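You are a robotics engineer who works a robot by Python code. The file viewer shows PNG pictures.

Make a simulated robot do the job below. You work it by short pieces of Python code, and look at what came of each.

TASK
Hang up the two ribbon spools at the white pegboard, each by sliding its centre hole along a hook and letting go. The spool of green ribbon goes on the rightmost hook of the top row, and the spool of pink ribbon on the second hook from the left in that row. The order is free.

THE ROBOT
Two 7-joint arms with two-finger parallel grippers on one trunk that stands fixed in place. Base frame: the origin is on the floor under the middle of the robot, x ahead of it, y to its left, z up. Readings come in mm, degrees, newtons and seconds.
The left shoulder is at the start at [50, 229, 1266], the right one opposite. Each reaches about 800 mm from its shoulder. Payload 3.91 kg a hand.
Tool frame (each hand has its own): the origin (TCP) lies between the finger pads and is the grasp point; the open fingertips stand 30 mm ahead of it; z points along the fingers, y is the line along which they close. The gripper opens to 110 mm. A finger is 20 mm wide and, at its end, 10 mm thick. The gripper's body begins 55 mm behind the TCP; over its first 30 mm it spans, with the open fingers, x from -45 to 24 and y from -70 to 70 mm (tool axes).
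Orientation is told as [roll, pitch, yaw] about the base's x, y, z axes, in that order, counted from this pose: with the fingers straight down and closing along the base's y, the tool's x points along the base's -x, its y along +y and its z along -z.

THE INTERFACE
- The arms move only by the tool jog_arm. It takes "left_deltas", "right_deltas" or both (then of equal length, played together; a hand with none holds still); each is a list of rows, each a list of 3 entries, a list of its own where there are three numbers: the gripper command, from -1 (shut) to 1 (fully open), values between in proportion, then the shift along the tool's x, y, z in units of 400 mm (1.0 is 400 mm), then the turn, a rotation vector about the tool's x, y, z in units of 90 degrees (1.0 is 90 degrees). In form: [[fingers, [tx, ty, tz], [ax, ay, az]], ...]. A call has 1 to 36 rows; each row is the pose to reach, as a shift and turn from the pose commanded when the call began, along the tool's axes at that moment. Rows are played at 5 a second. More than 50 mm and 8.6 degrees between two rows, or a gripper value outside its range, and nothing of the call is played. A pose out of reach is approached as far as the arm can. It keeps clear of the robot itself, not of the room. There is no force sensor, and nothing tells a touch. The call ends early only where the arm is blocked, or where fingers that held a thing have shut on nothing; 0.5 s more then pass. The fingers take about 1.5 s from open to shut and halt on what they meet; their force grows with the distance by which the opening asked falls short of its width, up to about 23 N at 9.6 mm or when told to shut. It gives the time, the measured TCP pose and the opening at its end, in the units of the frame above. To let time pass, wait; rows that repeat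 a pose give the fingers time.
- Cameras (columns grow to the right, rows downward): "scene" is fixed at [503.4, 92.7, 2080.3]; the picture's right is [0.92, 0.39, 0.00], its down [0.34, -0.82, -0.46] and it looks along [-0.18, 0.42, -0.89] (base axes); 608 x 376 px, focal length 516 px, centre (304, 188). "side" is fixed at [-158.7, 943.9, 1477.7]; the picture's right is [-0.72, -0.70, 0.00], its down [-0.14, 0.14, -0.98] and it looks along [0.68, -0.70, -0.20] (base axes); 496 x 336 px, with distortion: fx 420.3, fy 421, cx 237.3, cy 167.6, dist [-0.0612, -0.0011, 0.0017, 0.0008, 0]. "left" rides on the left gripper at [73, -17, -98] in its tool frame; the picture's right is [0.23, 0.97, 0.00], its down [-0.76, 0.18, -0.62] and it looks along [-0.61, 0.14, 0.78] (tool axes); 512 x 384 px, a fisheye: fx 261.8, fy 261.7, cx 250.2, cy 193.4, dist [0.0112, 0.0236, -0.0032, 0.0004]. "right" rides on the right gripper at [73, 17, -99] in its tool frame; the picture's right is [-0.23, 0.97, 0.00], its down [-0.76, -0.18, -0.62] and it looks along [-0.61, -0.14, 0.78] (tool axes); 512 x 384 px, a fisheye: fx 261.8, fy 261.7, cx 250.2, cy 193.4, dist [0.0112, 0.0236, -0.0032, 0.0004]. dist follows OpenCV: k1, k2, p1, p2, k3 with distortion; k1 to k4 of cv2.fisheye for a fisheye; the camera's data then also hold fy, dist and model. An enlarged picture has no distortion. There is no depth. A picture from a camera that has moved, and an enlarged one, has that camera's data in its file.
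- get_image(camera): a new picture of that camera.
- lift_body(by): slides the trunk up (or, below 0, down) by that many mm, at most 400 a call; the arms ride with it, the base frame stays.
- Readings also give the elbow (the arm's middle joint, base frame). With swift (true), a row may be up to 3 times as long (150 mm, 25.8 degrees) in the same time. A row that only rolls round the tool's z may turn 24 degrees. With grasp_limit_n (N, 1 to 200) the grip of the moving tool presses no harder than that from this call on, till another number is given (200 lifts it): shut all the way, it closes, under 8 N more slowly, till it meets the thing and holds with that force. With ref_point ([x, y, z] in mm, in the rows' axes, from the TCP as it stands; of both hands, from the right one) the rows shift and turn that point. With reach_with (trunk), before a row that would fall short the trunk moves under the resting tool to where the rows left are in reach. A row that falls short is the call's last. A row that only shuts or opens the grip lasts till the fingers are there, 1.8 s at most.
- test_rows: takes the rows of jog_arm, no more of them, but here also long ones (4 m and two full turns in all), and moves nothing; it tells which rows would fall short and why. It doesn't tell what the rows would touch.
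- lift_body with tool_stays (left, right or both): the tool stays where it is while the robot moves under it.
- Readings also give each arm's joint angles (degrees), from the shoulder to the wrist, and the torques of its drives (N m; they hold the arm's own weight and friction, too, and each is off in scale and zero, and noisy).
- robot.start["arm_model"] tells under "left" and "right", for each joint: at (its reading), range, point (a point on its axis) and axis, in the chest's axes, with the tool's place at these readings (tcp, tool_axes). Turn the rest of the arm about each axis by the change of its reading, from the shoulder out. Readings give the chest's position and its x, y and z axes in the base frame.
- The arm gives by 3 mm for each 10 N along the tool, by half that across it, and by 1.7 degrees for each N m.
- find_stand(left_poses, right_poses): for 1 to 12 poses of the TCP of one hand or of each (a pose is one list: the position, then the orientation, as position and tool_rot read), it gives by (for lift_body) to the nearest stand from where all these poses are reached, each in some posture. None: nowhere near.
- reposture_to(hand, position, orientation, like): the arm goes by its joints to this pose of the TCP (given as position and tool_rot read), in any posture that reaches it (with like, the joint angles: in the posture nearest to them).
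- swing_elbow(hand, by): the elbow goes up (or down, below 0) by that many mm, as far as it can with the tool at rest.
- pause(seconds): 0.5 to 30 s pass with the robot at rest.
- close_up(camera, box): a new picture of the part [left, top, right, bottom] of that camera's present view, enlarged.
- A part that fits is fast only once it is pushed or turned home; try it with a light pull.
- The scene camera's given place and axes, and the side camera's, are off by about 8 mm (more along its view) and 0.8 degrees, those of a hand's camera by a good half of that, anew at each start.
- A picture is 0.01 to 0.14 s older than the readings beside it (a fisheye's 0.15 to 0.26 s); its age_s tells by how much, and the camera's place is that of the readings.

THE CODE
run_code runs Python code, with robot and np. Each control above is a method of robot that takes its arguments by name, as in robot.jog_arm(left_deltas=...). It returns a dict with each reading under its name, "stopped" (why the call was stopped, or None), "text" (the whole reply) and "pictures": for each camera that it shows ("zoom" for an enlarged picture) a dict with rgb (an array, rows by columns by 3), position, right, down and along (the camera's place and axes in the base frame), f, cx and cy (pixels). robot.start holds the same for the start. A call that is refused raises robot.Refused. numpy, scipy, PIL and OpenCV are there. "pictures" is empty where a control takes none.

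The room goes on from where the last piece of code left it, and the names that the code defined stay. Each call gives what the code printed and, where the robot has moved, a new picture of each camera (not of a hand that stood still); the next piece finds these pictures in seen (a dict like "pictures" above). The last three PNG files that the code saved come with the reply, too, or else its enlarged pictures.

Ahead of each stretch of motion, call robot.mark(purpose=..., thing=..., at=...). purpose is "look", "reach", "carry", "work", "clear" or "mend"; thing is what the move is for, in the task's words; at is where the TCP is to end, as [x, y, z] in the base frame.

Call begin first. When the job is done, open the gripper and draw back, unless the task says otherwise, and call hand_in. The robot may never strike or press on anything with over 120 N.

Request:
begin()

```text
The code runs in /workdir/runs/start0.
time_s: 0.0
left_position: [216.9, 277.8, 1432.1]
left_tool_rot: [-0.1, 0.1, 0.0]
left_opening: 110.0
left_joint angles: [16.1, 134.7, 34.3, 106.5, -26.4, 113.3, -140.6]
left_joint torques: [1.94, 4.53, 4.3, -5.3, -0.11, 0.07, -0.02]
left_elbow: [3.2, 439.8, 1490.0]
right_position: [283.1, 50.4, 1399.1]
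right_tool_rot: [0.2, -0.1, 0.0]
right_opening: 110.2
right_joint angles: [137.8, 4.8, -82.0, 82.1, -42.8, 104.7, -92.7]
right_joint torques: [9.65, 3.48, 4.66, -4.26, -0.03, 0.05, 0.0]
right_elbow: [258.9, -233.3, 1499.9]
trunk travel left (down, up): [-486.0, 17.0]
chest position: [-1.0, 0.2, 1266.5]
chest axes: [[1.0, 0.0002, 0.0], [-0.0002, 1.0, 0.0], [0.0, 0.0, 1.0]]
at 0 s; pictures: scene, right, left, side
```

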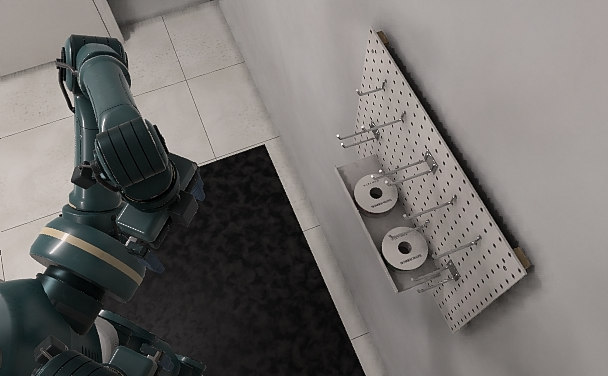

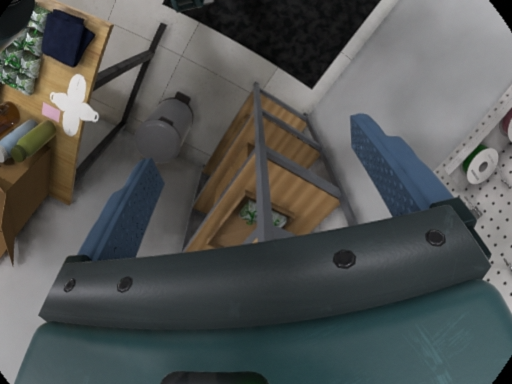

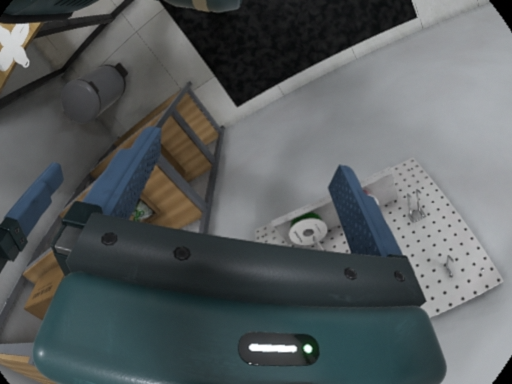

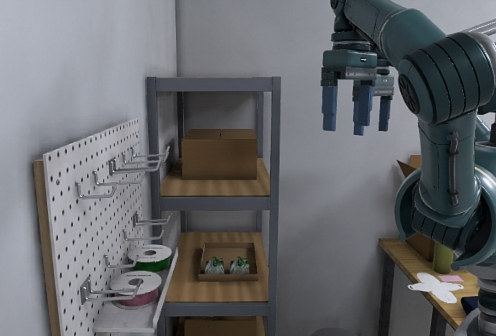

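```python
from PIL import Image
import json
def show(p,name): Image.fromarray(p['rgb']).save(name)
print(robot.start.keys())
print(json.dumps(robot.start['arm_model'],default=lambda o:np.array(o).tolist()))
for k,v in robot.start['pictures'].items():
    print(k,{a:b for a,b in v.items() if a!='rgb'})
z1=robot.close_up(camera='scene',box=[310,10,550,345]); 
print(z1['text'])
z1=z1['pictures']['zoom']
z2=robot.close_up(camera='side',box=[20,110,200,336])['pictures']['zoom']
print(z1['rgb'].shape,{a:b for a,b in z1.items() if a!='rgb'})
print(z2['rgb'].shape,{a:b for a,b in z2.items() if a!='rgb'})
```

```text
dict_keys(['stopped', 'text', 'time_s', 'left_position', 'left_tool_rot', 'left_opening', 'left_joint angles', 'left_joint torques', 'left_elbow', 'right_position', 'right_tool_rot', 'right_opening', 'right_joint angles', 'right_joint torques', 'right_elbow', 'trunk travel left (down, up)', 'chest position', 'chest axes', 'pictures', 'arm_model'])
{"left": {"at": [16.05, 134.72, 34.29, 106.54, -26.4, 113.26, -140.65], "range": [[-66.0, 170.0], [-23.0, 147.0], [-147.0, 147.0], [2.0, 144.0], [-164.0, 164.0], [-115.0, 115.0], [-172.0, 172.0]], "point": [[50.0, 164.6, 0.0], [50.0, 229.0, 0.0], [31.9, 295.1, 62.9], [3.4, 441.3, 221.9], [71.7, 396.8, 276.3], [216.6, 278.0, 356.9], [216.7, 278.0, 301.9]], "axis": [[0.0, -1.0, 0.0], [0.961, 0.0, 0.2765], [0.1946, -0.7106, -0.6762], [0.7037, 0.5813, -0.4084], [-0.7104, 0.5823, -0.3952], [0.6339, 0.7734, 0.0001], [-0.0003, 0.0001, 1.0]], "slides": [false, false, false, false, false, false, false], "tcp": [216.7, 278.0, 166.9], "tool_axes": [[-1.0, -0.0002, -0.0003], [-0.0002, 1.0, -0.0001], [0.0003, -0.0001, -1.0]]}, "right": {"at": [137.79, 4.83, -81.96, 82.06, -42.8, 104.74, -92.71], "range": [[-66.0, 170.0], [-23.0, 147.0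], [-147.0, 147.0], [2.0, 144.0], [-164.0, 164.0], [-115.0, 115.0], [-172.0, 172.0]], "point": [[50.0, -164.6, 0.0], [50.0, -229.0, 0.0], [112.3, -236.8, 68.6], [256.6, -235.4, 231.9], [274.3, -147.1, 270.7], [283.6, 49.9, 323.0], [283.6, 50.0, 268.0]], "axis": [[0.0, -1.0, 0.0], [0.7407, 0.0, -0.6719], [0.6695, -0.0843, 0.738], [-0.7413, -0.1393, 0.6565], [0.0455, 0.9656, 0.2562], [-0.9989, 0.0471, -0.0004], [0.0005, 0.0019, -1.0]], "slides": [false, false, false, false, false, false, false], "tcp": [283.7, 50.2, 133.0], "tool_axes": [[-1.0, -0.0002, -0.0005], [-0.0002, 1.0, 0.0019], [0.0005, 0.0019, -1.0]]}}
scene {'position': array([ 503.4,   92.7, 2080.3]), 'right': array([0.9221, 0.387 , 0.    ]), 'down': array([ 0.3442, -0.8202, -0.4569]), 'along': array([-0.1768,  0.4213, -0.8895]), 'f': 516.5, 'cx': 304.0, 'cy': 188.0, 'age_s': 0.039}
right {'position': array([ 210.8,   67.5, 1498.1]), 'right': array([0.2262, 0.9741, 0.0024]), 'down': array([ 0.7608, -0.1782,  0.624 ]), 'along': array([ 0.6083, -0.1393, -0.7815]), 'f': 261.8, 'cx': 250.2, 'cy': 193.4, 'fy': 261.7, 'dist': array([ 0.0112,  0.0236, -0.0032,  0.0004]), 'model': 'fisheye', 'age_s': 0.223}
left {'position': array([ 142.7,  262.3, 1530. ]), 'right': array([-2.269e-01,  9.739e-01, -6.000e-04]), 'down': array([0.7615, 0.1777, 0.6234]), 'along': array([ 0.6073,  0.1411, -0.7819]), 'f': 261.8, 'cx': 250.2, 'cy': 193.4, 'fy': 261.7, 'dist': array([ 0.0112,  0.0236, -0.0032,  0.0004]), 'model': 'fisheye', 'age_s': 0.159}
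side {'position': array([-158.7,  943.9, 1477.7]), 'right': array([-0.7156, -0.6985,  0.    ]), 'down': array([-0.1395,  0.1429, -0.9799]), 'along': array([ 0.6844, -0.7012, -0.1997]), 'f': 420.3, 'cx': 237.3, 'cy': 167.6, 'fy': 421.0, 'dist': array([-0.0612, -0.0011,  0.0017,  0.0008,  0.    ]), 'model': 'radial', 'age_s': 0.015}
1.12 times; it has an f, cx and cy of its own
(376, 608, 3) {'position': array([ 503.4,   92.7, 2080.3]), 'right': array([0.9221, 0.387 , 0.    ]), 'down': array([ 0.3442, -0.8202, -0.4569]), 'along': array([-0.1768,  0.4213, -0.8895]), 'f': 579.7, 'cx': 266.8, 'cy': 199.8, 'age_s': 0.039}
(331, 496, 3) {'position': array([-158.7,  943.9, 1477.7]), 'right': array([-0.7156, -0.6985,  0.    ]), 'down': array([-0.1395,  0.1429, -0.9799]), 'along': array([ 0.6844, -0.7012, -0.1997]), 'f': 600.7, 'cx': 384.3, 'cy': 84.1, 'age_s': 0.015}
at 0 s; pictures: 002_zoom.png, 003_zoom.png
```

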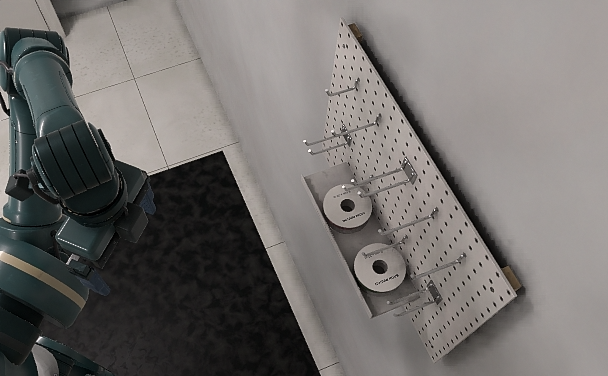

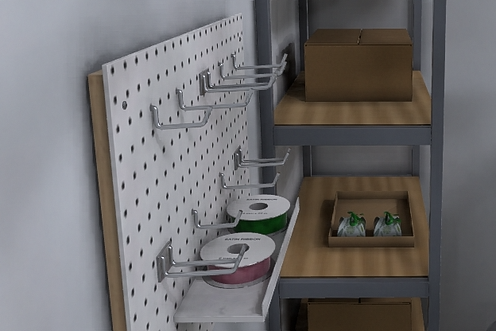

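```python
def cu(cam,box):
    return robot.close_up(camera=cam,box=box)['pictures']['zoom']
A=cu('scene',[325,70,445,160]); B=cu('scene',[345,140,475,230]); C=cu('scene',[375,210,495,300])
for z in (A,B,C): print(z['rgb'].shape,z['f'],z['cx'],z['cy'])
```

```text
(376, 608, 3) 2157.9 -34.4 493.0
(376, 608, 3) 2157.9 -138.8 200.5
(376, 608, 3) 2157.9 -243.3 -91.9
at 0 s; pictures: 004_zoom.png, 005_zoom.png, 006_zoom.png
```

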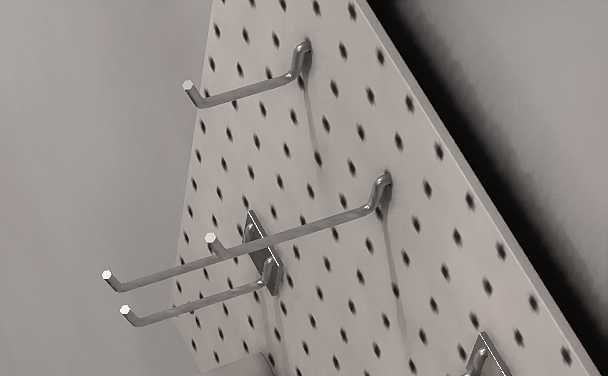

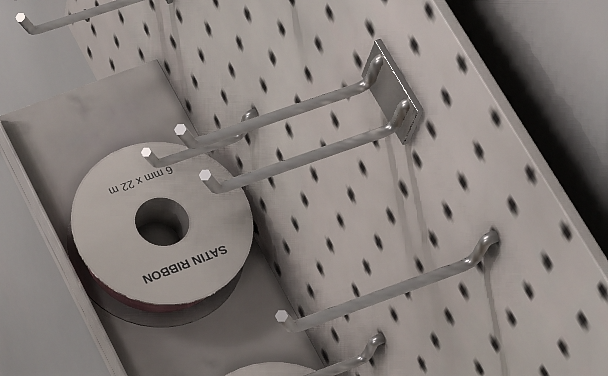

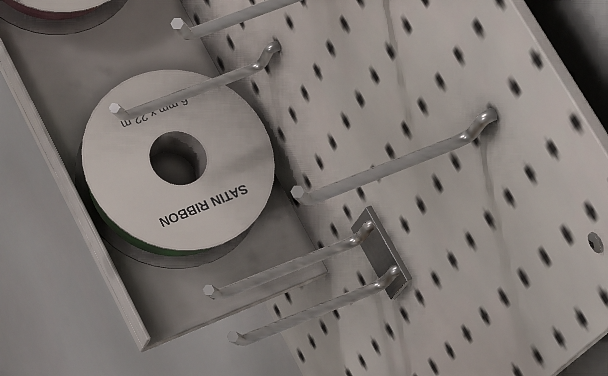

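```python
D=cu('side',[65,135,185,215]); E=cu('side',[70,235,190,315]); F=cu('side',[100,135,180,185])
for z in (D,E,F): print(z['rgb'].shape,z['f'],z['cx'],z['cy'])
```

```text
(331, 496, 3) 1706.7 708.4 135.5
(331, 496, 3) 1691.8 686.1 -271.5
(331, 496, 3) 2572.8 847.3 212.7
at 0 s; pictures: 007_zoom.png, 008_zoom.png, 009_zoom.png
```

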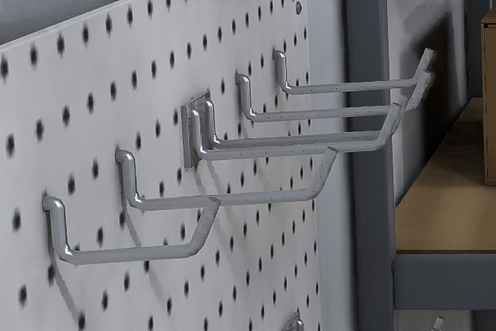

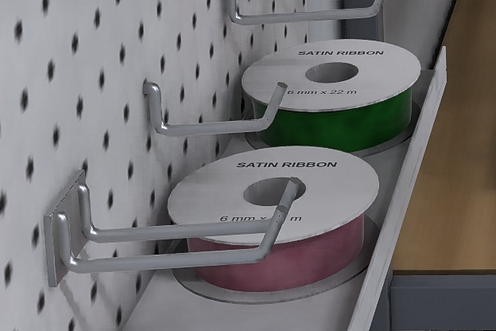

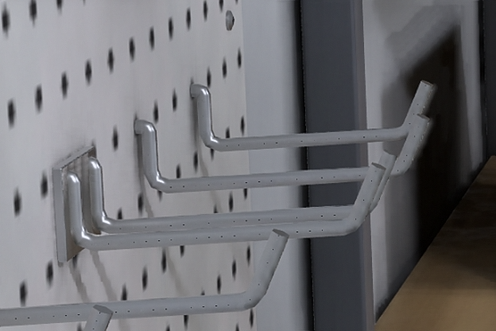

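```python
import cv2
np.set_printoptions(precision=1,suppress=True)
def ray(c,u,v):
    f=c['f'];fy=c.get('fy',f)
    if c.get('model')=='fisheye':
        K=np.array([[f,0,c['cx']],[0,fy,c['cy']],[0,0,1]])
        xd=(u-c['cx'])/f; yd=(v-c['cy'])/fy; td=np.hypot(xd,yd); t=td; k=c['dist']
        for _ in range(30):
            t=td/(1+k[0]*t**2+k[1]*t**4+k[2]*t**6+k[3]*t**8)
        s=np.sin(t)/max(td,1e-9); d=np.array([xd*s,yd*s,np.cos(t)])
    elif c.get('model')=='radial':
        K=np.array([[f,0,c['cx']],[0,fy,c['cy']],[0,0,1]])
        p=cv2.undistortPoints(np.array([[[u,v]]],float),K,np.array(c['dist']))[0,0]; d=np.array([p[0],p[1],1])
    else: d=np.array([(u-c['cx'])/f,(v-c['cy'])/fy,1])
    w=d[0]*np.array(c['right'])+d[1]*np.array(c['down'])+d[2]*np.array(c['along'])
    return np.array(c['position'],float),w/np.linalg.norm(w)
def proj(c,P):
    P=np.atleast_2d(P)-c['position']; x=P@c['right'];y=P@c['down'];z=P@c['along']
    f=c['f'];fy=c.get('fy',f)
    if c.get('model')=='fisheye':
        r=np.hypot(x,y);t=np.arctan2(r,z);k=c['dist'];td=t*(1+k[0]*t**2+k[1]*t**4+k[2]*t**6+k[3]*t**8)
        a=x/r*td;b=y/r*td
    elif c.get('model')=='radial':
        a=x/z;b=y/z;k=c['dist'];r2=a*a+b*b;s=1+k[0]*r2+k[1]*r2*r2
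        a,b=a*s+2*k[2]*a*b+k[3]*(r2+2*a*a),b*s+k[2]*(r2+2*b*b)+2*k[3]*a*b
    else: a=x/z;b=y/z
    return np.c_[a*f+c['cx'],b*fy+c['cy']]
def tri(*obs):
    M=np.zeros((3,3));b=np.zeros(3);R=[ray(*o) for o in obs]
    for p,d in R:
        Q=np.eye(3)-np.outer(d,d);M+=Q;b+=Q@p
    X=np.linalg.solve(M,b)
    return X,[round(float(np.linalg.norm(np.cross(X-p,d))),1) for p,d in R]
pts={'H1tip':((A,187,85),(D,213,200)),'H1base':((A,308,44),(D,45,202)),'H1bend':((A,201,103),(D,194,251)),'H1root':((A,293,77),(D,66,257)),
'H2tip':((A,106,275),(D,332,150)),'H2base':((A,388,176),(D,118,155)),'H2bend':((A,118,289),(D,313,195)),'H2root':((A,371,209),(D,135,204)),
'H3atip':((B,180,129),(F,377,166)),'H3btip':((B,205,176),(F,387,155)),
'H4tip':((B,281,316),(F,424,117)),'H4base':((B,494,235),(F,137,126)),
'H5tip':((C,297,191),(F,428,84)),'H5base':((C,492,113),(F,194,90)),'H5bend':((C,305,200),(F,403,134)),'H5root':((C,468,137),(F,213,144)),
'pink':((B,162,221),(E,274,191)),'green':((C,178,158),(E,331,72)),
'L1atip':((A,210,238),(E,296,180)),'L2tip':((B,147,153),(E,282,85)),'L2base':((B,251,111),(E,146,87)),
'lipR':((C,148,342),(E,444,47))}
W={}
for k,o in pts.items():
    W[k],e=tri(*o);print(k,W[k],e)
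```

```text
H1tip [ 365.9  656.3 1340. ] [4.0, 4.0]
H1base [ 406.7  697.1 1339.8] [4.0, 4.0]
H1bend [ 371.3  662.4 1322.3] [4.7, 4.7]
H1root [ 403.6  693.  1320.1] [4.5, 4.5]
H2tip [ 378.3  576.3 1336.3] [17.2, 17.2]
H2base [ 459.3  643.7 1340.2] [4.3, 4.3]
H2bend [ 382.4  582.8 1319. ] [17.3, 17.3]
H2root [ 456.6  639.6 1320.4] [4.3, 4.3]
H3atip [ 457.1  515.  1342.9] [4.4, 4.4]
H3btip [ 472.8  499.8 1342.1] [4.1, 4.1]
H4tip [ 517.6  453.7 1343.2] [4.6, 4.6]
H4base [ 582.8  518.9 1340.6] [4.1, 4.1]
H5tip [ 577.5  407.6 1342.7] [4.7, 4.7]
H5base [ 635.6  465.4 1340.8] [4.3, 4.3]
H5bend [ 583.6  413.9 1324.6] [4.0, 4.0]
H5root [ 632.7  461.5 1321.7] [5.1, 5.1]
pink [ 452.5  583.3 1133.2] [5.4, 5.4]
green [ 543.4  492.  1133.8] [5.1, 5.1]
L1atip [ 366.2  653.4 1202.8] [31.8, 31.8]
L2tip [ 437.2  585.7 1188. ] [5.2, 5.2]
L2base [ 475.8  626.6 1188.1] [4.5, 4.5]
lipR [ 558.3  408.6 1118.7] [5.2, 5.2]
at 0 s; pictures: none, as the robot has not moved
```

```python
pts.update({'H2tip':((A,210,238),(D,332,150)),'H2bend':((A,222,253),(D,313,195)),'L1atip':((A,106,275),(E,296,180))})
for k,o in pts.items(): W[k],e=tri(*o)
U=W['H5base']-W['H1base'];U[2]=0;U/=np.linalg.norm(U); N=np.array([U[1],-U[0],0]); Z=np.array([0,0,1.])
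O=W['H1base'].copy();O[2]=0
print(U*1000,N*1000,np.degrees(np.arctan2(U[1],U[0])))
def tob(P): P=np.array(P)-O; return np.array([P@U,P@N,P@Z])
def frb(b): return O+b[0]*U+b[1]*N+b[2]*Z
for k,o in pts.items(): print(k,tob(W[k]),tri(*o)[1])
for k in ['left_position','right_position']: print(k,tob(robot.start[k]))
print('shoulders',tob([50,229,1266]),tob([50,-229,1266]))
G=cu('scene',[345,165,410,222]); H=cu('scene',[375,220,440,277]); I=cu('side',[100,240,180,310])
for z in (G,H,I): print(z['rgb'].shape,z['f'],z['cx'],z['cy'])
```

```text
[ 702.9 -711.3    0. ] [-711.3 -702.9    0. ] -45.34154888604388
H1tip [   0.3   57.7 1340. ] [4.0, 4.0]
H1base [   0.     0.  1339.8] [4.0, 4.0]
H1bend [  -0.2   49.6 1322.3] [4.7, 4.7]
H1root [   0.7    5.  1320.1] [4.5, 4.5]
H2tip [  75.7   82.5 1341.6] [4.4, 4.4]
H2base [  75.     0.  1340.2] [4.3, 4.3]
H2bend [  74.3   74.5 1324. ] [4.5, 4.5]
H2root [  76.     4.9 1320.4] [4.3, 4.3]
H3atip [ 164.9   92.1 1342.9] [4.4, 4.4]
H3btip [ 186.8   91.6 1342.1] [4.1, 4.1]
H4tip [ 251.1   92.2 1343.2] [4.6, 4.6]
H4base [ 250.6   -0.1 1340.6] [4.1, 4.1]
H5tip [ 325.9   81.9 1342.7] [4.7, 4.7]
H5base [ 325.7    0.  1340.8] [4.3, 4.3]
H5bend [ 325.7   73.2 1324.6] [4.0, 4.0]
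H5root [ 326.4    4.8 1321.7] [5.1, 5.1]
pink [ 113.1   47.4 1133.2] [5.4, 5.4]
green [ 242.    46.9 1133.8] [5.1, 5.1]
L1atip [  -6.2   85.7 1197.7] [5.9, 5.9]
L2tip [ 100.6   56.5 1188. ] [5.2, 5.2]
L2base [  98.7    0.3 1188.1] [4.5, 4.5]
lipR [ 311.7   94.9 1118.7] [5.2, 5.2]
left_position [ 164.8  429.7 1432.1]
right_position [ 373.1  542.4 1399.1]
shoulders [  82.2  582.7 1266. ] [ 408.   904.6 1266. ]
(376, 608, 3) 3407.3 -180.8 151.7
(376, 608, 3) 3407.3 -378.7 -211.1
(331, 496, 3) 1942.6 702.5 -334.7
at 0 s; pictures: 010_zoom.png, 011_zoom.png, 012_zoom.png
```

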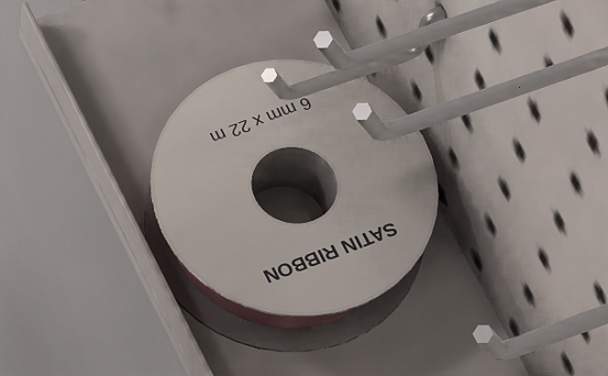

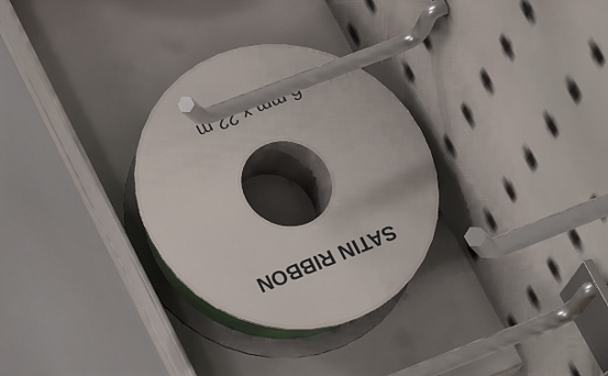

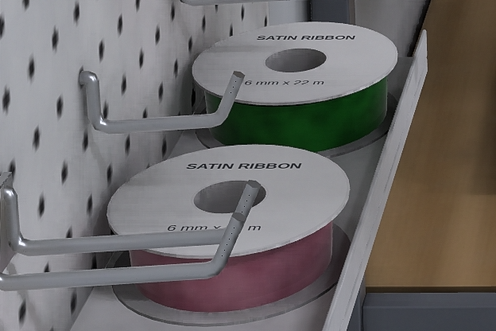

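```python
def onz(c,u,v,z):
    p,d=ray(c,u,v);return p+d*(z-p[2])/d[2]
def onn(c,u,v,n):
    p,d=ray(c,u,v);return p+d*(n-(p-O)@N)/(d@N)
def circ(P):
    P=np.array(P);M=np.c_[2*P[:,0],2*P[:,1],np.ones(len(P))];s=np.linalg.lstsq(M,P[:,0]**2+P[:,1]**2,rcond=None)[0]
    r=np.sqrt(s[2]+s[0]**2+s[1]**2);return s[:2],2*r,np.hypot(P[:,0]-s[0],P[:,1]-s[1])-r
print('pink',circ([tob(onz(G,*p,1133.3)) for p in [(150,190),(438,190),(294,316),(295,59),(195,281),(400,272)]]))
print('pinkhole',circ([tob(onz(G,*p,1133.3)) for p in [(251,185),(337,185),(294,147),(294,223)]]))
print('green',circ([tob(onz(H,*p,1133.6)) for p in [(134,188),(439,188),(287,329),(285,44)]]))
print('greenhole',circ([tob(onz(H,*p,1133.6)) for p in [(241,184),(332,184),(287,141),(287,226)]]))
for z in (1100,1103,1106,1109):
    print(z,'pink bottom',circ([tob(onz(G,*p,z)) for p in [(144,230),(200,326),(285,351),(370,323),(420,258)]]))
    print(z,'green bottom',circ([tob(onz(H,*p,z)) for p in [(123,215),(200,338),(275,357),(350,339),(408,285)]]))
print('side pink',circ([tob(onz(I,*p,1133.3)) for p in [(107,203),(350,190),(230,145),(225,254)]]))
for z in (1100,1103,1106):print('side pink b',z,circ([tob(onz(I,*p,z)) for p in [(111,280),(150,312),(225,319),(300,305),(350,250)]]))
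print('lip',tri((H,0,0),(I,425,30))[1])
for p in [(20,5),(207,376),(26,0)]: print('lip G',tob(onz(G,*p,1119)))
for p in [(0,30),(8,0),(222,376),(205,376)]: print('lip H',tob(onz(H,*p,1119)))
J=cu('side',[115,195,185,255]); K=cu('side',[70,270,170,336]); L=cu('left',[250,150,450,290])
```

```text
pink (array([111.9,  42.8]), np.float64(89.44077788707439), array([-0.7,  0.8,  0.1,  0. ,  1. , -1.2]))
pinkhole (array([112.3,  42. ]), np.float64(26.6115569918861), array([ 0.1,  0.1, -0.1, -0.1]))
green (array([241.1,  41.6]), np.float64(89.66301737253177), array([ 0.1,  0.1, -0.1, -0.1]))
greenhole (array([241. ,  41.4]), np.float64(26.76570125421418), array([ 0.,  0., -0., -0.]))
1100 pink bottom (array([109.8,  40.8]), np.float64(88.91059684800494), array([-0.5,  0.8, -0. , -1.1,  0.7]))
1100 green bottom (array([239.3,  39.7]), np.float64(89.76200999210185), array([-0.3,  0.8, -0.3, -0.8,  0.5]))
1103 pink bottom (array([111. ,  41.8]), np.float64(88.63850484500148), array([-0.5,  0.8, -0. , -1.1,  0.7]))
1103 green bottom (array([240.1,  40.7]), np.float64(89.48731241996052), array([-0.3,  0.8, -0.3, -0.8,  0.5]))
1106 pink bottom (array([112.2,  42.7]), np.float64(88.36641284199928), array([-0.5,  0.8, -0. , -1.1,  0.7]))
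1106 green bottom (array([240.9,  41.6]), np.float64(89.21261484781739), array([-0.3,  0.8, -0.3, -0.8,  0.5]))
1109 pink bottom (array([113.4,  43.7]), np.float64(88.09432083899438), array([-0.5,  0.8, -0. , -1.1,  0.7]))
1109 green bottom (array([241.7,  42.6]), np.float64(88.93791727567513), array([-0.3,  0.8, -0.3, -0.8,  0.5]))
side pink (array([109.8,  53.5]), np.float64(90.20092519348532), array([ 0.,  0., -0., -0.]))
side pink b 1100 (array([122.7,  50.6]), np.float64(90.2981805818538), array([ 0.8, -0.7, -1.1,  1.7, -0.7]))
side pink b 1103 (array([117.2,  52. ]), np.float64(89.58095913164065), array([ 0.8, -0.7, -1.1,  1.7, -0.7]))
side pink b 1106 (array([111.7,  53.4]), np.float64(88.86373768142624), array([ 0.8, -0.7, -1.1,  1.6, -0.7]))
lip [6.8, 6.8]
lip G [  14.4   91.5 1119. ]
lip G [ 155.9   90.3 1119. ]
lip G [  13.4   89.  1119. ]
lip H [ 159.9   95.3 1119. ]
lip H [ 151.7   88.8 1119. ]
lip H [ 283.4   81.2 1119. ]
lip H [ 281.6   85.8 1119. ]
at 0 s; pictures: 013_zoom.png, 014_zoom.png, 015_zoom.png
```

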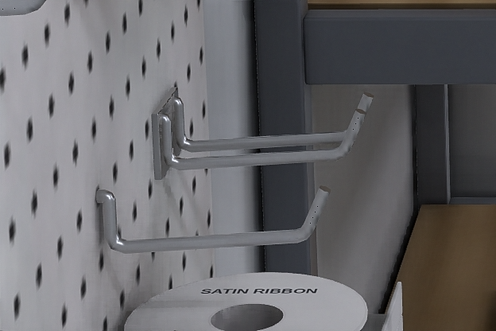

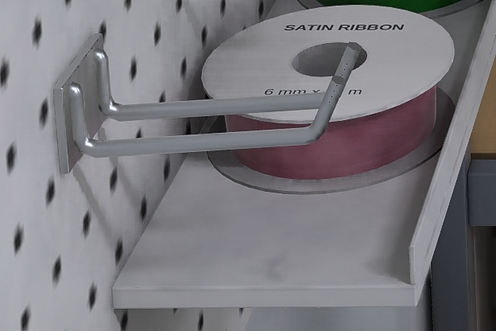

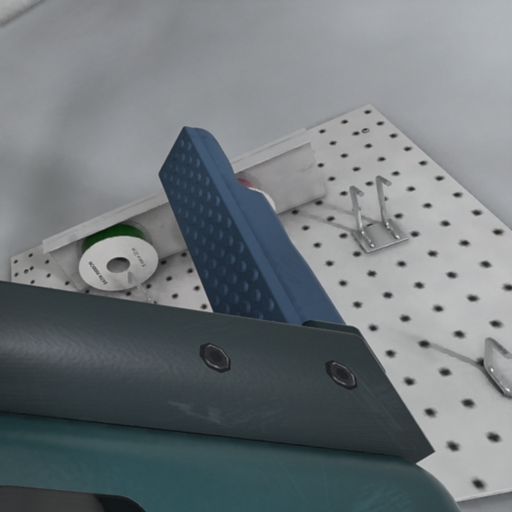

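```python
from scipy.spatial.transform import Rotation as Rot
from scipy.optimize import least_squares
for k,o in {'L3tip':((H,186,103),(J,323,189)),'L3bend':((H,203,116),(J,303,237)),'L4atip':((C,208,290),(J,358,112)),'L4btip':((C,233,336),(J,368,95)),'L2bend':((G,285,91),(I,217,121))}.items():
    W[k],e=tri(*o);print(k,tob(W[k]),e)
R0=np.diag([-1.,1,-1])
def rpy2R(r): return Rot.from_euler('xyz',r,degrees=True).as_matrix()@R0
def R2rpy(R): return Rot.from_matrix(R@R0).as_euler('xyz',degrees=True)
AM=robot.start['arm_model']['left']
def fk(q,chest=np.array([-1,0.2,1266.0])):
    R=np.eye(3);t=np.zeros(3);P=[]
    for i in range(7):
        p=np.array(AM['point'][i]);a=np.array(AM['axis'][i]);a=a/np.linalg.norm(a)
        P.append(R@p+t+chest)
        Ri=Rot.from_rotvec(a*np.radians(q[i]-AM['at'][i])).as_matrix()
        t=R@(p-Ri@p)+t;R=R@Ri
    return R@np.array(AM['tcp'])+t+chest,R@np.array(AM['tool_axes']).T,P
lo,hi=np.array(AM['range']).T
def ik(p,R,q0,w=0.02):
    def f(q):
        a,b,_=fk(q);return np.r_[a-p,300*Rot.from_matrix(b@R.T).as_rotvec(),w*(q-q0)]
    s=least_squares(f,np.clip(q0,lo+.1,hi-.1),bounds=(lo,hi));return s.x,np.linalg.norm(s.fun[:6])
def Rt(pitch,roll):
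    g=np.radians(pitch);z=-N*np.cos(g)-Z*np.sin(g);x=N*np.sin(g)-Z*np.cos(g)
    return np.c_[x,np.cross(z,x),z]@Rot.from_euler('z',roll,degrees=True).as_matrix()
def rows_from(p0,Rr,poses,grip):
    g=np.broadcast_to(grip,(len(poses),))
    return [[float(gi),(Rr.T@(p-p0)/400).tolist(),(np.degrees(Rot.from_matrix(Rr.T@R).as_rotvec())/90).tolist()] for (p,R),gi in zip(poses,g)]
st=robot.start;p0=np.array(st['left_position']);Rs=rpy2R(st['left_tool_rot'])
print(Rot.from_matrix(Rt(90,0).T@Rs).as_rotvec(degrees=True))
al=35
pre=np.array([112,63+90,1140+45])
for rollend in (180,-180):
    n=30;q=np.array(st['left_joint angles']);poses=[]
    for s in np.linspace(0,1,n+1)[1:]:
        b=tob(p0)*(1-s)+pre*s;poses.append((frb(b),Rt(90+(al-90)*s,44.66+(rollend-44.66)*s)))
    for i,(p,R) in enumerate(poses):
        q,e=ik(p,R,q)
        if i%5==4: print(rollend,i,q,round(e,1),tob(fk(q)[2][3]))
    print(robot.test_rows(left_deltas=rows_from(p0,Rs,poses,1))['text'])
```

```text
L3tip [ 225.4   80.8 1190.4] [5.0, 5.0]
L3bend [ 225.2   72.6 1172.1] [5.3, 5.3]
L4atip [ 315.1   80.4 1190.4] [4.6, 4.6]
L4btip [ 336.9   80.6 1190.8] [5.2, 5.2]
L2bend [  98.9   48.4 1170.5] [5.0, 5.0]
[ 0.1  0.1 44.7]
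180 4 [  13.5  124.4   36.7  114.6  -42.8  111.8 -161.6] 0.0 [-115.2  428.  1449.6]
180 9 [  -4.2  110.9   55.5  125.8  -60.1  115.  -172. ] 31.1 [-105.8  369.2 1391. ]
180 14 [ -28.3  110.9   73.1  141.3  -73.   115.  -172. ] 108.9 [ -73.3  337.6 1376.5]
180 19 [ -41.   124.9   64.5  144.   -89.4  115.  -172. ] 181.1 [   1.1  317.5 1405.3]
180 24 [  -7.7  147.   -31.8  142.7 -164.    47.2 -172. ] 121.0 [  -9.1  422.  1515.6]
180 29 [ -33.7  147.   -23.   138.5 -164.    71.4 -172. ] 158.5 [  67.1  348.2 1468.5]
left hand would fall short: row 9, 10, 11, 12, 13, 14, 15, 16, 17, 18, 19, 20, 21, 22, 23, 24, 25, 26, 27, 28, 29, 30 (row 9: joint 6, 7 at its end (1 is at the shoulder); short by 11.0 mm and 4.0 degrees; another posture of the arm reaches the last pose; with reach_with the robot looks for a place from which the rows are in reach)
-180 4 [  23.6  136.7   19.5  114.6  -37.4  102.5 -113.1] 0.0 [-119.   490.7 1484.5]
-180 9 [ 28.6 141.5   5.1 122.3 -47.1  87.4 -82.3] 0.0 [-124.5  519.3 1489.6]
-180 14 [ 28.6 147.   -7.3 128.9 -58.   69.3 -46.1] 0.0 [-115.   538.8 1502.5]
-180 19 [ 24.6 147.  -16.6 133.8 -77.1  54.7   0.6] 0.0 [-105.1  524.9 1507.5]
-180 24 [  18.9  140.5  -24.   135.7 -106.2   49.5   56.1] 0.0 [-104.4  482.  1493.4]
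-180 29 [  21.6  121.5  -32.6  133.5 -135.    60.1  100.8] 0.0 [-139.1  422.2 1414.1]
left hand would fall short: row 25, 26, 27, 28, 29, 30 (row 25: joint 6, 7 at its end (1 is at the shoulder); short by 6.0 mm and 159.0 degrees; another posture of the arm reaches the last pose; with reach_with the robot looks for a place from which the rows are in reach)
at 0 s; pictures: scene, side
```

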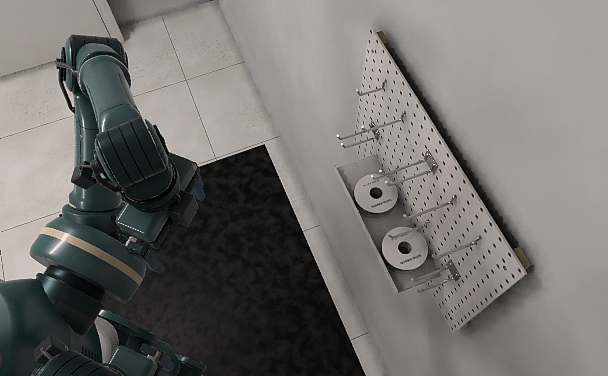

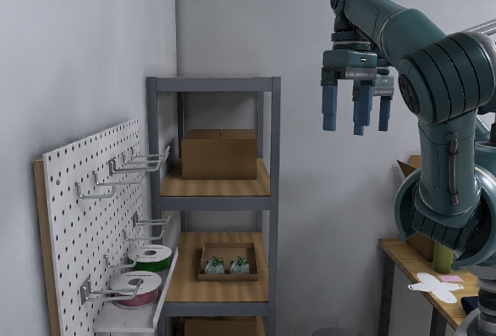

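```python
def rows_from(p0,Rr,poses,grip):
    g=np.broadcast_to(grip,(len(poses),));out=[];prev=np.zeros(3)
    for (p,R),gi in zip(poses,g):
        r=Rot.from_matrix(Rr.T@R).as_rotvec(degrees=True);a=np.linalg.norm(r)
        if a>1:
            r2=r/a*(a-360)
            if np.linalg.norm(r2-prev)<np.linalg.norm(r-prev): r=r2
        prev=r
        out.append([float(gi),(Rr.T@(p-p0)/400).tolist(),(r/90).tolist()])
    return out
def P5(v): return (frb(v[:3]),Rt(v[3],v[4]))
def lin(a,b,n): return [np.array(a)*(1-s)+np.array(b)*s for s in np.linspace(0,1,n+1)[1:]]
S0=np.r_[tob(p0),90,44.66]
keys=[S0,[112,153,1185,35,-180],[112,63,1140,35,-180],[112,63,1162,35,-180],[112,190,1165,35,-180],[75,190,1365,70,0],[75,110,1360,70,0],[75,55,1345,55,0],[75,130,1430,55,0],[160,230,1330,45,-90],[241,153,1185,35,-180],[241,63,1140,35,-180],[241,190,1165,35,-180],[326,190,1365,70,0],[326,110,1360,70,0],[326,55,1345,55,0],[326,130,1430,55,0]]
q=np.array(st['left_joint angles'])
for a,b in zip(keys[:-1],keys[1:]):
    for v in lin(a,b,15): q,e=ik(*P5(v),q)
    print(b,q,round(e,1),tob(fk(q)[2][3]))
vs=lin(keys[0],keys[1],30)
print(robot.test_rows(left_deltas=rows_from(p0,Rs,[P5(v) for v in vs],1))['text'])
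vs=lin(keys[0],keys[1],12)+keys[2:5]+lin(keys[4],keys[5],10)+keys[6:9]
r=robot.test_rows(left_deltas=rows_from(p0,Rs,[P5(v) for v in vs],1));print(r['text'],r.keys())
vs=lin(keys[0],keys[10],12)+keys[11:13]+lin(keys[12],keys[13],10)+keys[14:]
r=robot.test_rows(left_deltas=rows_from(p0,Rs,[P5(v) for v in vs],1));print(r['text'])
M1=cu('side',[300,0,440,145]);M2=cu('scene',[60,110,220,280]);M3=cu('right',[380,60,512,260])
```

```text
[112, 153, 1185, 35, -180] [  23.3  120.1  -33.3  133.5 -135.    61.3   99.4] 0.0 [-143.1  421.  1406.5]
[112, 63, 1140, 35, -180] [  12.9  104.7  -26.8  113.9 -141.2   57.4   89.8] 0.0 [-132.2  369.6 1338.1]
[112, 63, 1162, 35, -180] [  13.9  106.9  -25.1  114.  -137.2   57.7   87.4] 0.0 [-132.8  374.4 1349.7]
[112, 190, 1165, 35, -180] [  24.9  120.5  -37.8  141.4 -140.6   65.1  106.3] 0.0 [-146.4  424.9 1405.7]
[75, 190, 1365, 70, 0] [  22.7  131.2   -5.2   98.1  -62.9   89.7 -134.2] 0.0 [-127.5  461.1 1460.7]
[75, 110, 1360, 70, 0] [   6.   129.3    0.4   80.7  -63.9   86.1 -143.3] 0.0 [ -89.6  415.  1463.4]
[75, 55, 1345, 55, 0] [   5.8  126.5   -2.6   83.9  -76.2   69.9 -139.3] 0.0 [ -95.1  406.8 1450.8]
[75, 130, 1430, 55, 0] [  15.8  134.1    0.4   87.1  -69.6   81.6 -139.3] 0.0 [-104.7  455.1 1479.1]
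[160, 230, 1330, 45, -90] [ 21.6 147.   -5.1 127.5 -78.6  60.6 -11.9] 0.0 [ -93.6  518.  1514.2]
[241, 153, 1185, 35, -180] [ -21.8  136.     8.3  124.7 -124.9   63.9  118.6] 0.0 [   1.1  360.9 1467.5]
[241, 63, 1140, 35, -180] [ -36.2  134.     8.9  106.2 -130.7   52.9  115.8] 0.0 [  26.   325.4 1430. ]
[241, 190, 1165, 35, -180] [ -24.1  136.5   10.1  131.7 -127.7   69.1  126.3] 0.0 [   9.4  356.2 1465.3]
[326, 190, 1365, 70, 0] [ -26.6  144.9   40.1   79.5  -62.    89.7 -111.8] 0.0 [  54.1  372.5 1492.5]
[326, 110, 1360, 70, 0] [ -37.1  147.    40.6   59.9  -63.8   89.3 -125.1] 0.0 [  90.8  349.1 1469.9]
[326, 55, 1345, 55, 0] [ -38.   145.9   36.2   63.7  -75.6   75.  -121.5] 0.0 [  87.9  343.7 1463.6]
[326, 130, 1430, 55, 0] [ -29.9  147.    45.7   67.4  -77.    89.6 -118.7] 0.0 [  72.2  369.5 1491.2]
every row is in reach
every row is in reach dict_keys(['stopped', 'text', 'every row is in reach', 'pictures'])
every row is in reach
at 0 s; pictures: scene, side, 022_zoom.png, 023_zoom.png, 024_zoom.png
```

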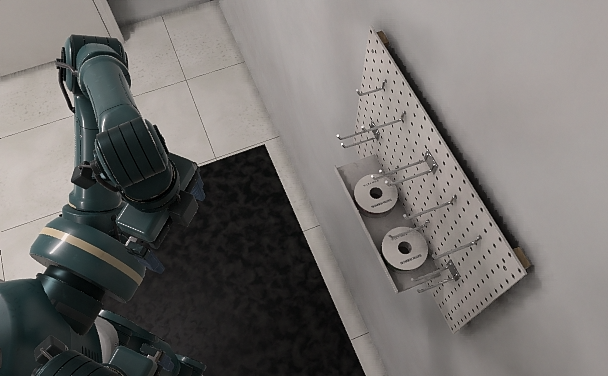

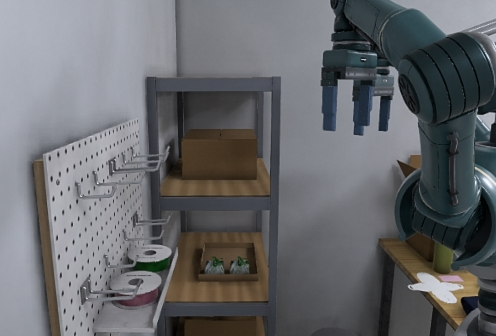

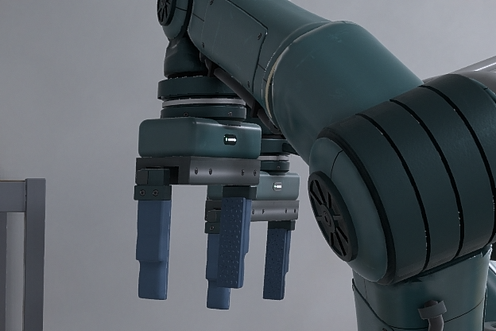

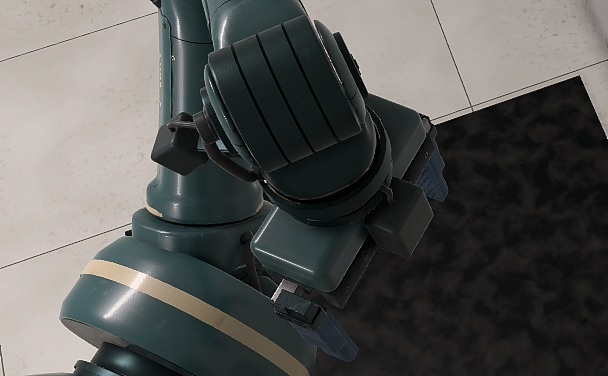

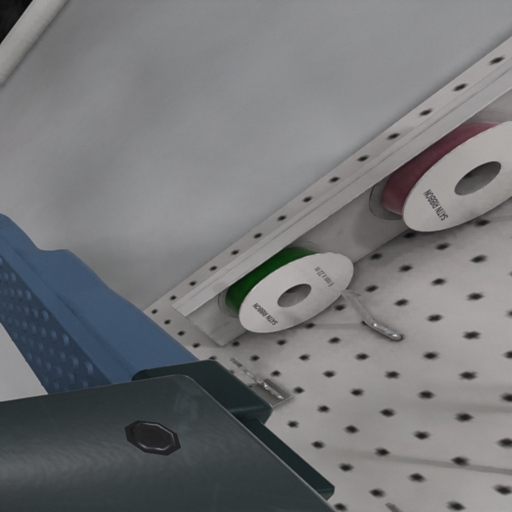

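```python
pr=np.array(st['right_position']);Rr_=rpy2R(st['right_tool_rot'])
tips=[p0+Rs@[0,60,30],p0+Rs@[0,-60,30],pr+Rr_@[0,60,30],pr+Rr_@[0,-60,30]]
print(proj(M1,np.array(tips)),proj(M2,np.array(tips[:2])))
print('green L',proj(L,W['green']),'obs 118,265', 'green R',proj(M3,W['green']),'obs 294,295','pink R',proj(M3,W['pink']),'obs 478,178')
print({a:b for a,b in L.items() if a!='rgb'})
L0a=cu('left',[370,150,510,320]);L0b=cu('left',[250,185,355,265]);L0c=cu('left',[100,100,380,300])
L0=robot.get_image(camera='left');print(L0['text']);L0=L0['pictures']['left']
print({a:b for a,b in L0a.items() if a!='rgb'})
```

```text
[[154.6 294.1]
 [232.2 282.8]
 [220.5 304.3]
 [275.9 295.1]] [[411.1 188. ]
 [317.7 348.1]]
green L [[117.7 272.6]] obs 118,265 green R [[272.  303.5]] obs 294,295 pink R [[439.8 195.2]] obs 478,178
{'position': array([ 142.7,  262.3, 1530. ]), 'right': array([-0.2,  1. , -0. ]), 'down': array([0.8, 0.2, 0.6]), 'along': array([ 0.6,  0.1, -0.8]), 'f': 517.1, 'cx': 0.3, 'cy': 185.2, 'age_s': 0.159}
taken
{'position': array([ 142.7,  262.3, 1530. ]), 'right': array([-0.2,  1. , -0. ]), 'down': array([0.8, 0.2, 0.6]), 'along': array([ 0.6,  0.1, -0.8]), 'f': 457.3, 'cx': -226.4, 'cy': 131.7, 'age_s': 0.159}
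at 0 s; pictures: 026_zoom.png, 027_zoom.png, 028_zoom.png
```

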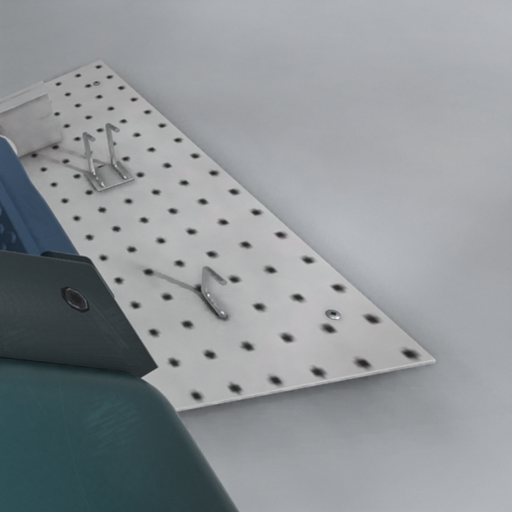

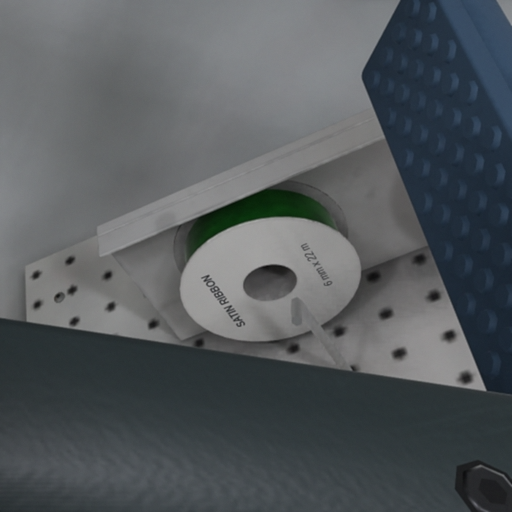

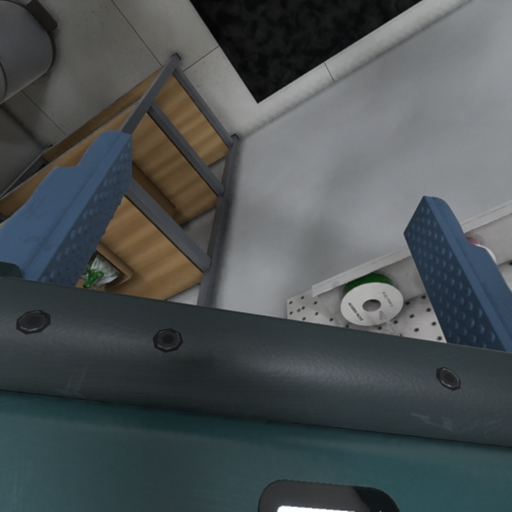

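```python
cmd={'p':p0.copy(),'R':Rs.copy(),'v':S0.copy()}
LOG=[]
def play(poses,grip,**kw):
    rows=rows_from(cmd['p'],cmd['R'],poses,grip)
    r=robot.jog_arm(left_deltas=rows,**kw)
    if r['stopped'] is None: cmd['p'],cmd['R']=poses[-1]
    else: cmd['p'],cmd['R']=np.array(r['left_position']),rpy2R(r['left_tool_rot'])
    LOG.append(r);Rm=rpy2R(r['left_tool_rot'])
    print('stopped',r['stopped'],'t',r['time_s'],'tcp',tob(r['left_position']),'aim',tob(poses[-1][0]),'rot err',np.round(Rot.from_matrix(poses[-1][1].T@Rm).as_rotvec(degrees=True),2).tolist(),'open',r['left_opening'])
    print(' q',r['left_joint angles'],'tq',r['left_joint torques'],'chest',r.get('chest position'))
    return r
def trap(n,k=3):
    w=np.minimum(np.minimum(np.arange(1,n+1),np.arange(n,0,-1))/k,1);return np.cumsum(w)/w.sum()
goal=np.array([112,160,1200,35,-180.])
vs=[S0+(goal-S0)*s for s in trap(32)]
robot.mark(purpose='reach',thing='spool of pink ribbon',at=frb([112,63,1140]).tolist())
r=play([P5(v) for v in vs],1);cmd['v']=goal
print(r['text'])
```

```text
stopped None t 6.8 tcp [ 112.7  159.7 1201.2] aim [ 112.  160. 1200.] rot err [0.22, 0.2, -0.08] open 110.0
 q [34.0, 115.7, -36.1, 134.5, -132.0, 67.8, 92.1] tq [2.74, 7.34, 8.1, -1.95, -0.99, 0.13, -0.07] chest [-0.9, 0.3, 1266.3]
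time_s: 6.8
left_position: [372.3, 504.6, 1201.2]
left_tool_rot: [-0.1, 55.2, -135.2]
left_opening: 110.0
left_joint angles: [34.0, 115.7, -36.1, 134.5, -132.0, 67.8, 92.1]
left_joint torques: [2.74, 7.34, 8.1, -1.95, -0.99, 0.13, -0.07]
left_elbow: [-7.7, 513.4, 1378.6]
right_position: [283.2, 50.5, 1399.0]
right_tool_rot: [0.2, -0.1, 0.0]
right_opening: 110.2
right_joint angles: [137.8, 4.8, -81.9, 82.0, -42.8, 104.8, -92.7]
right_joint torques: [9.31, 3.31, 4.32, -4.29, 0.0, 0.06, 0.01]
right_elbow: [255.8, -232.3, 1495.7]
left joints allow a turn about the tool's z of: [290.0, -90.0]
trunk travel left (down, up): [-486.0, 17.0]
chest position: [-0.9, 0.3, 1266.3]
chest axes: [[1.0, 0.0, -0.0001], [0.0, 1.0, -0.0001], [0.0001, 0.0001, 1.0]]
at 7 s; pictures: scene, left, side
```

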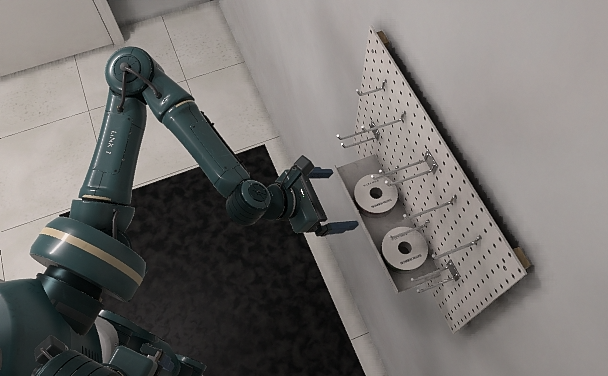

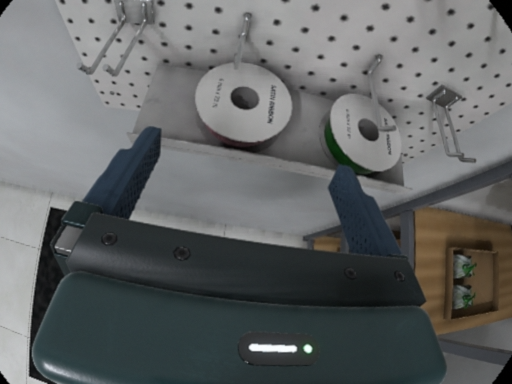

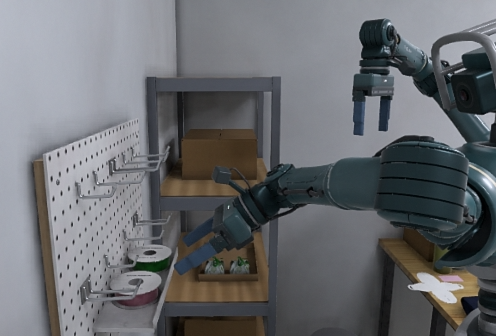

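```python
r1=LOG[-1];L1=robot.get_image(camera='left')['pictures']['left']
L1a=cu('left',[160,0,330,170]);L1b=cu('left',[310,40,480,200]);L1c=cu('left',[60,0,220,180])
print({a:b for a,b in L1.items() if a!='rgb'})
```

```text
{'position': array([ 332.5,  490.5, 1314.6]), 'right': array([ 0.8, -0.6,  0.2]), 'down': array([-0.5, -0.8, -0.3]), 'along': array([ 0.3,  0.1, -0.9]), 'f': 261.8, 'cx': 250.2, 'cy': 193.4, 'fy': 261.7, 'dist': array([ 0.,  0., -0.,  0.]), 'model': 'fisheye', 'age_s': 0.168}
at 7 s; pictures: 033_zoom.png, 034_zoom.png, 035_zoom.png
```

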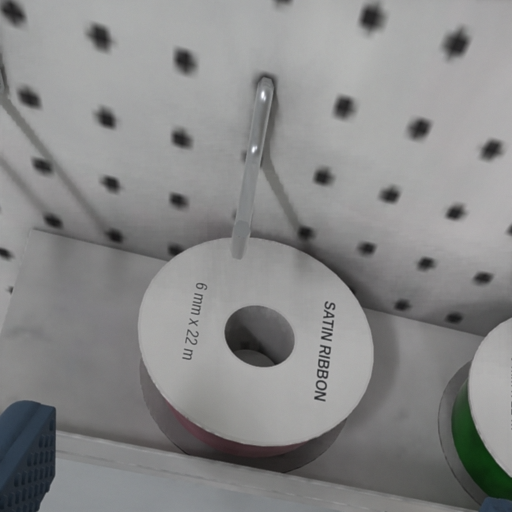

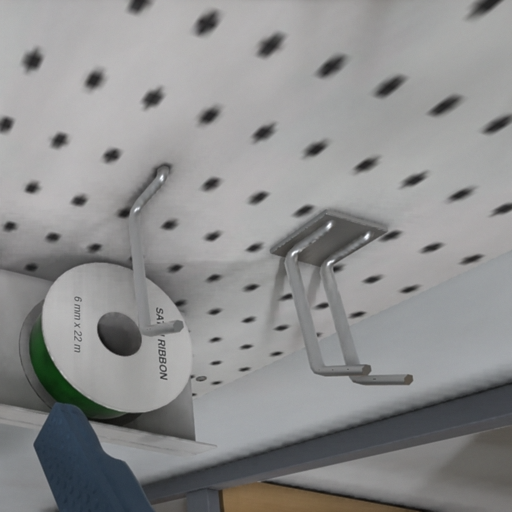

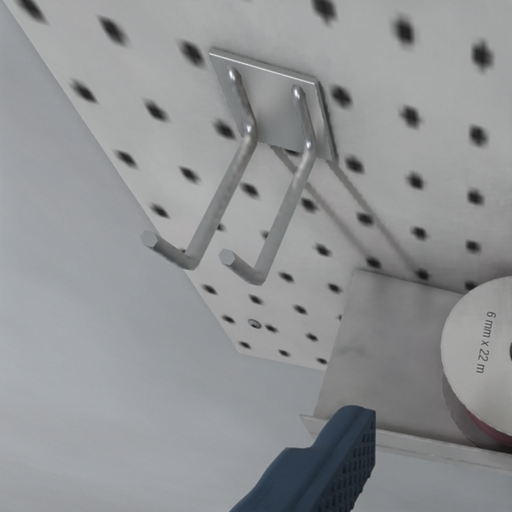

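```python
S1=cu('scene',[290,155,380,245]);T1=cu('side',[165,205,245,285]);T2=cu('side',[165,150,310,285])
print(proj(S1,np.array([np.array(r1['left_position'])+rpy2R(r1['left_tool_rot'])@[x,y,30] for y in (65,55,-55,-65) for x in (10,-10)])))
print(proj(T1,np.array([np.array(r1['left_position'])+rpy2R(r1['left_tool_rot'])@[x,y,30] for y in (65,55,-55,-65) for x in (10,-10)])))
```

```text
[[378.3 286. ]
 [352.3 309.1]
 [369.1 267. ]
 [343.3 290.2]
 [272.1  68.3]
 [248.7  92.9]
 [263.7  51.1]
 [240.5  75.8]]
[[154.5 129.9]
 [180.3 163.6]
 [151.9 137.9]
 [178.  171.9]
 [118.  240.4]
 [148.4 279.4]
 [114.4 251.4]
 [145.2 290.9]]
at 7 s; pictures: 036_zoom.png, 037_zoom.png, 038_zoom.png
```

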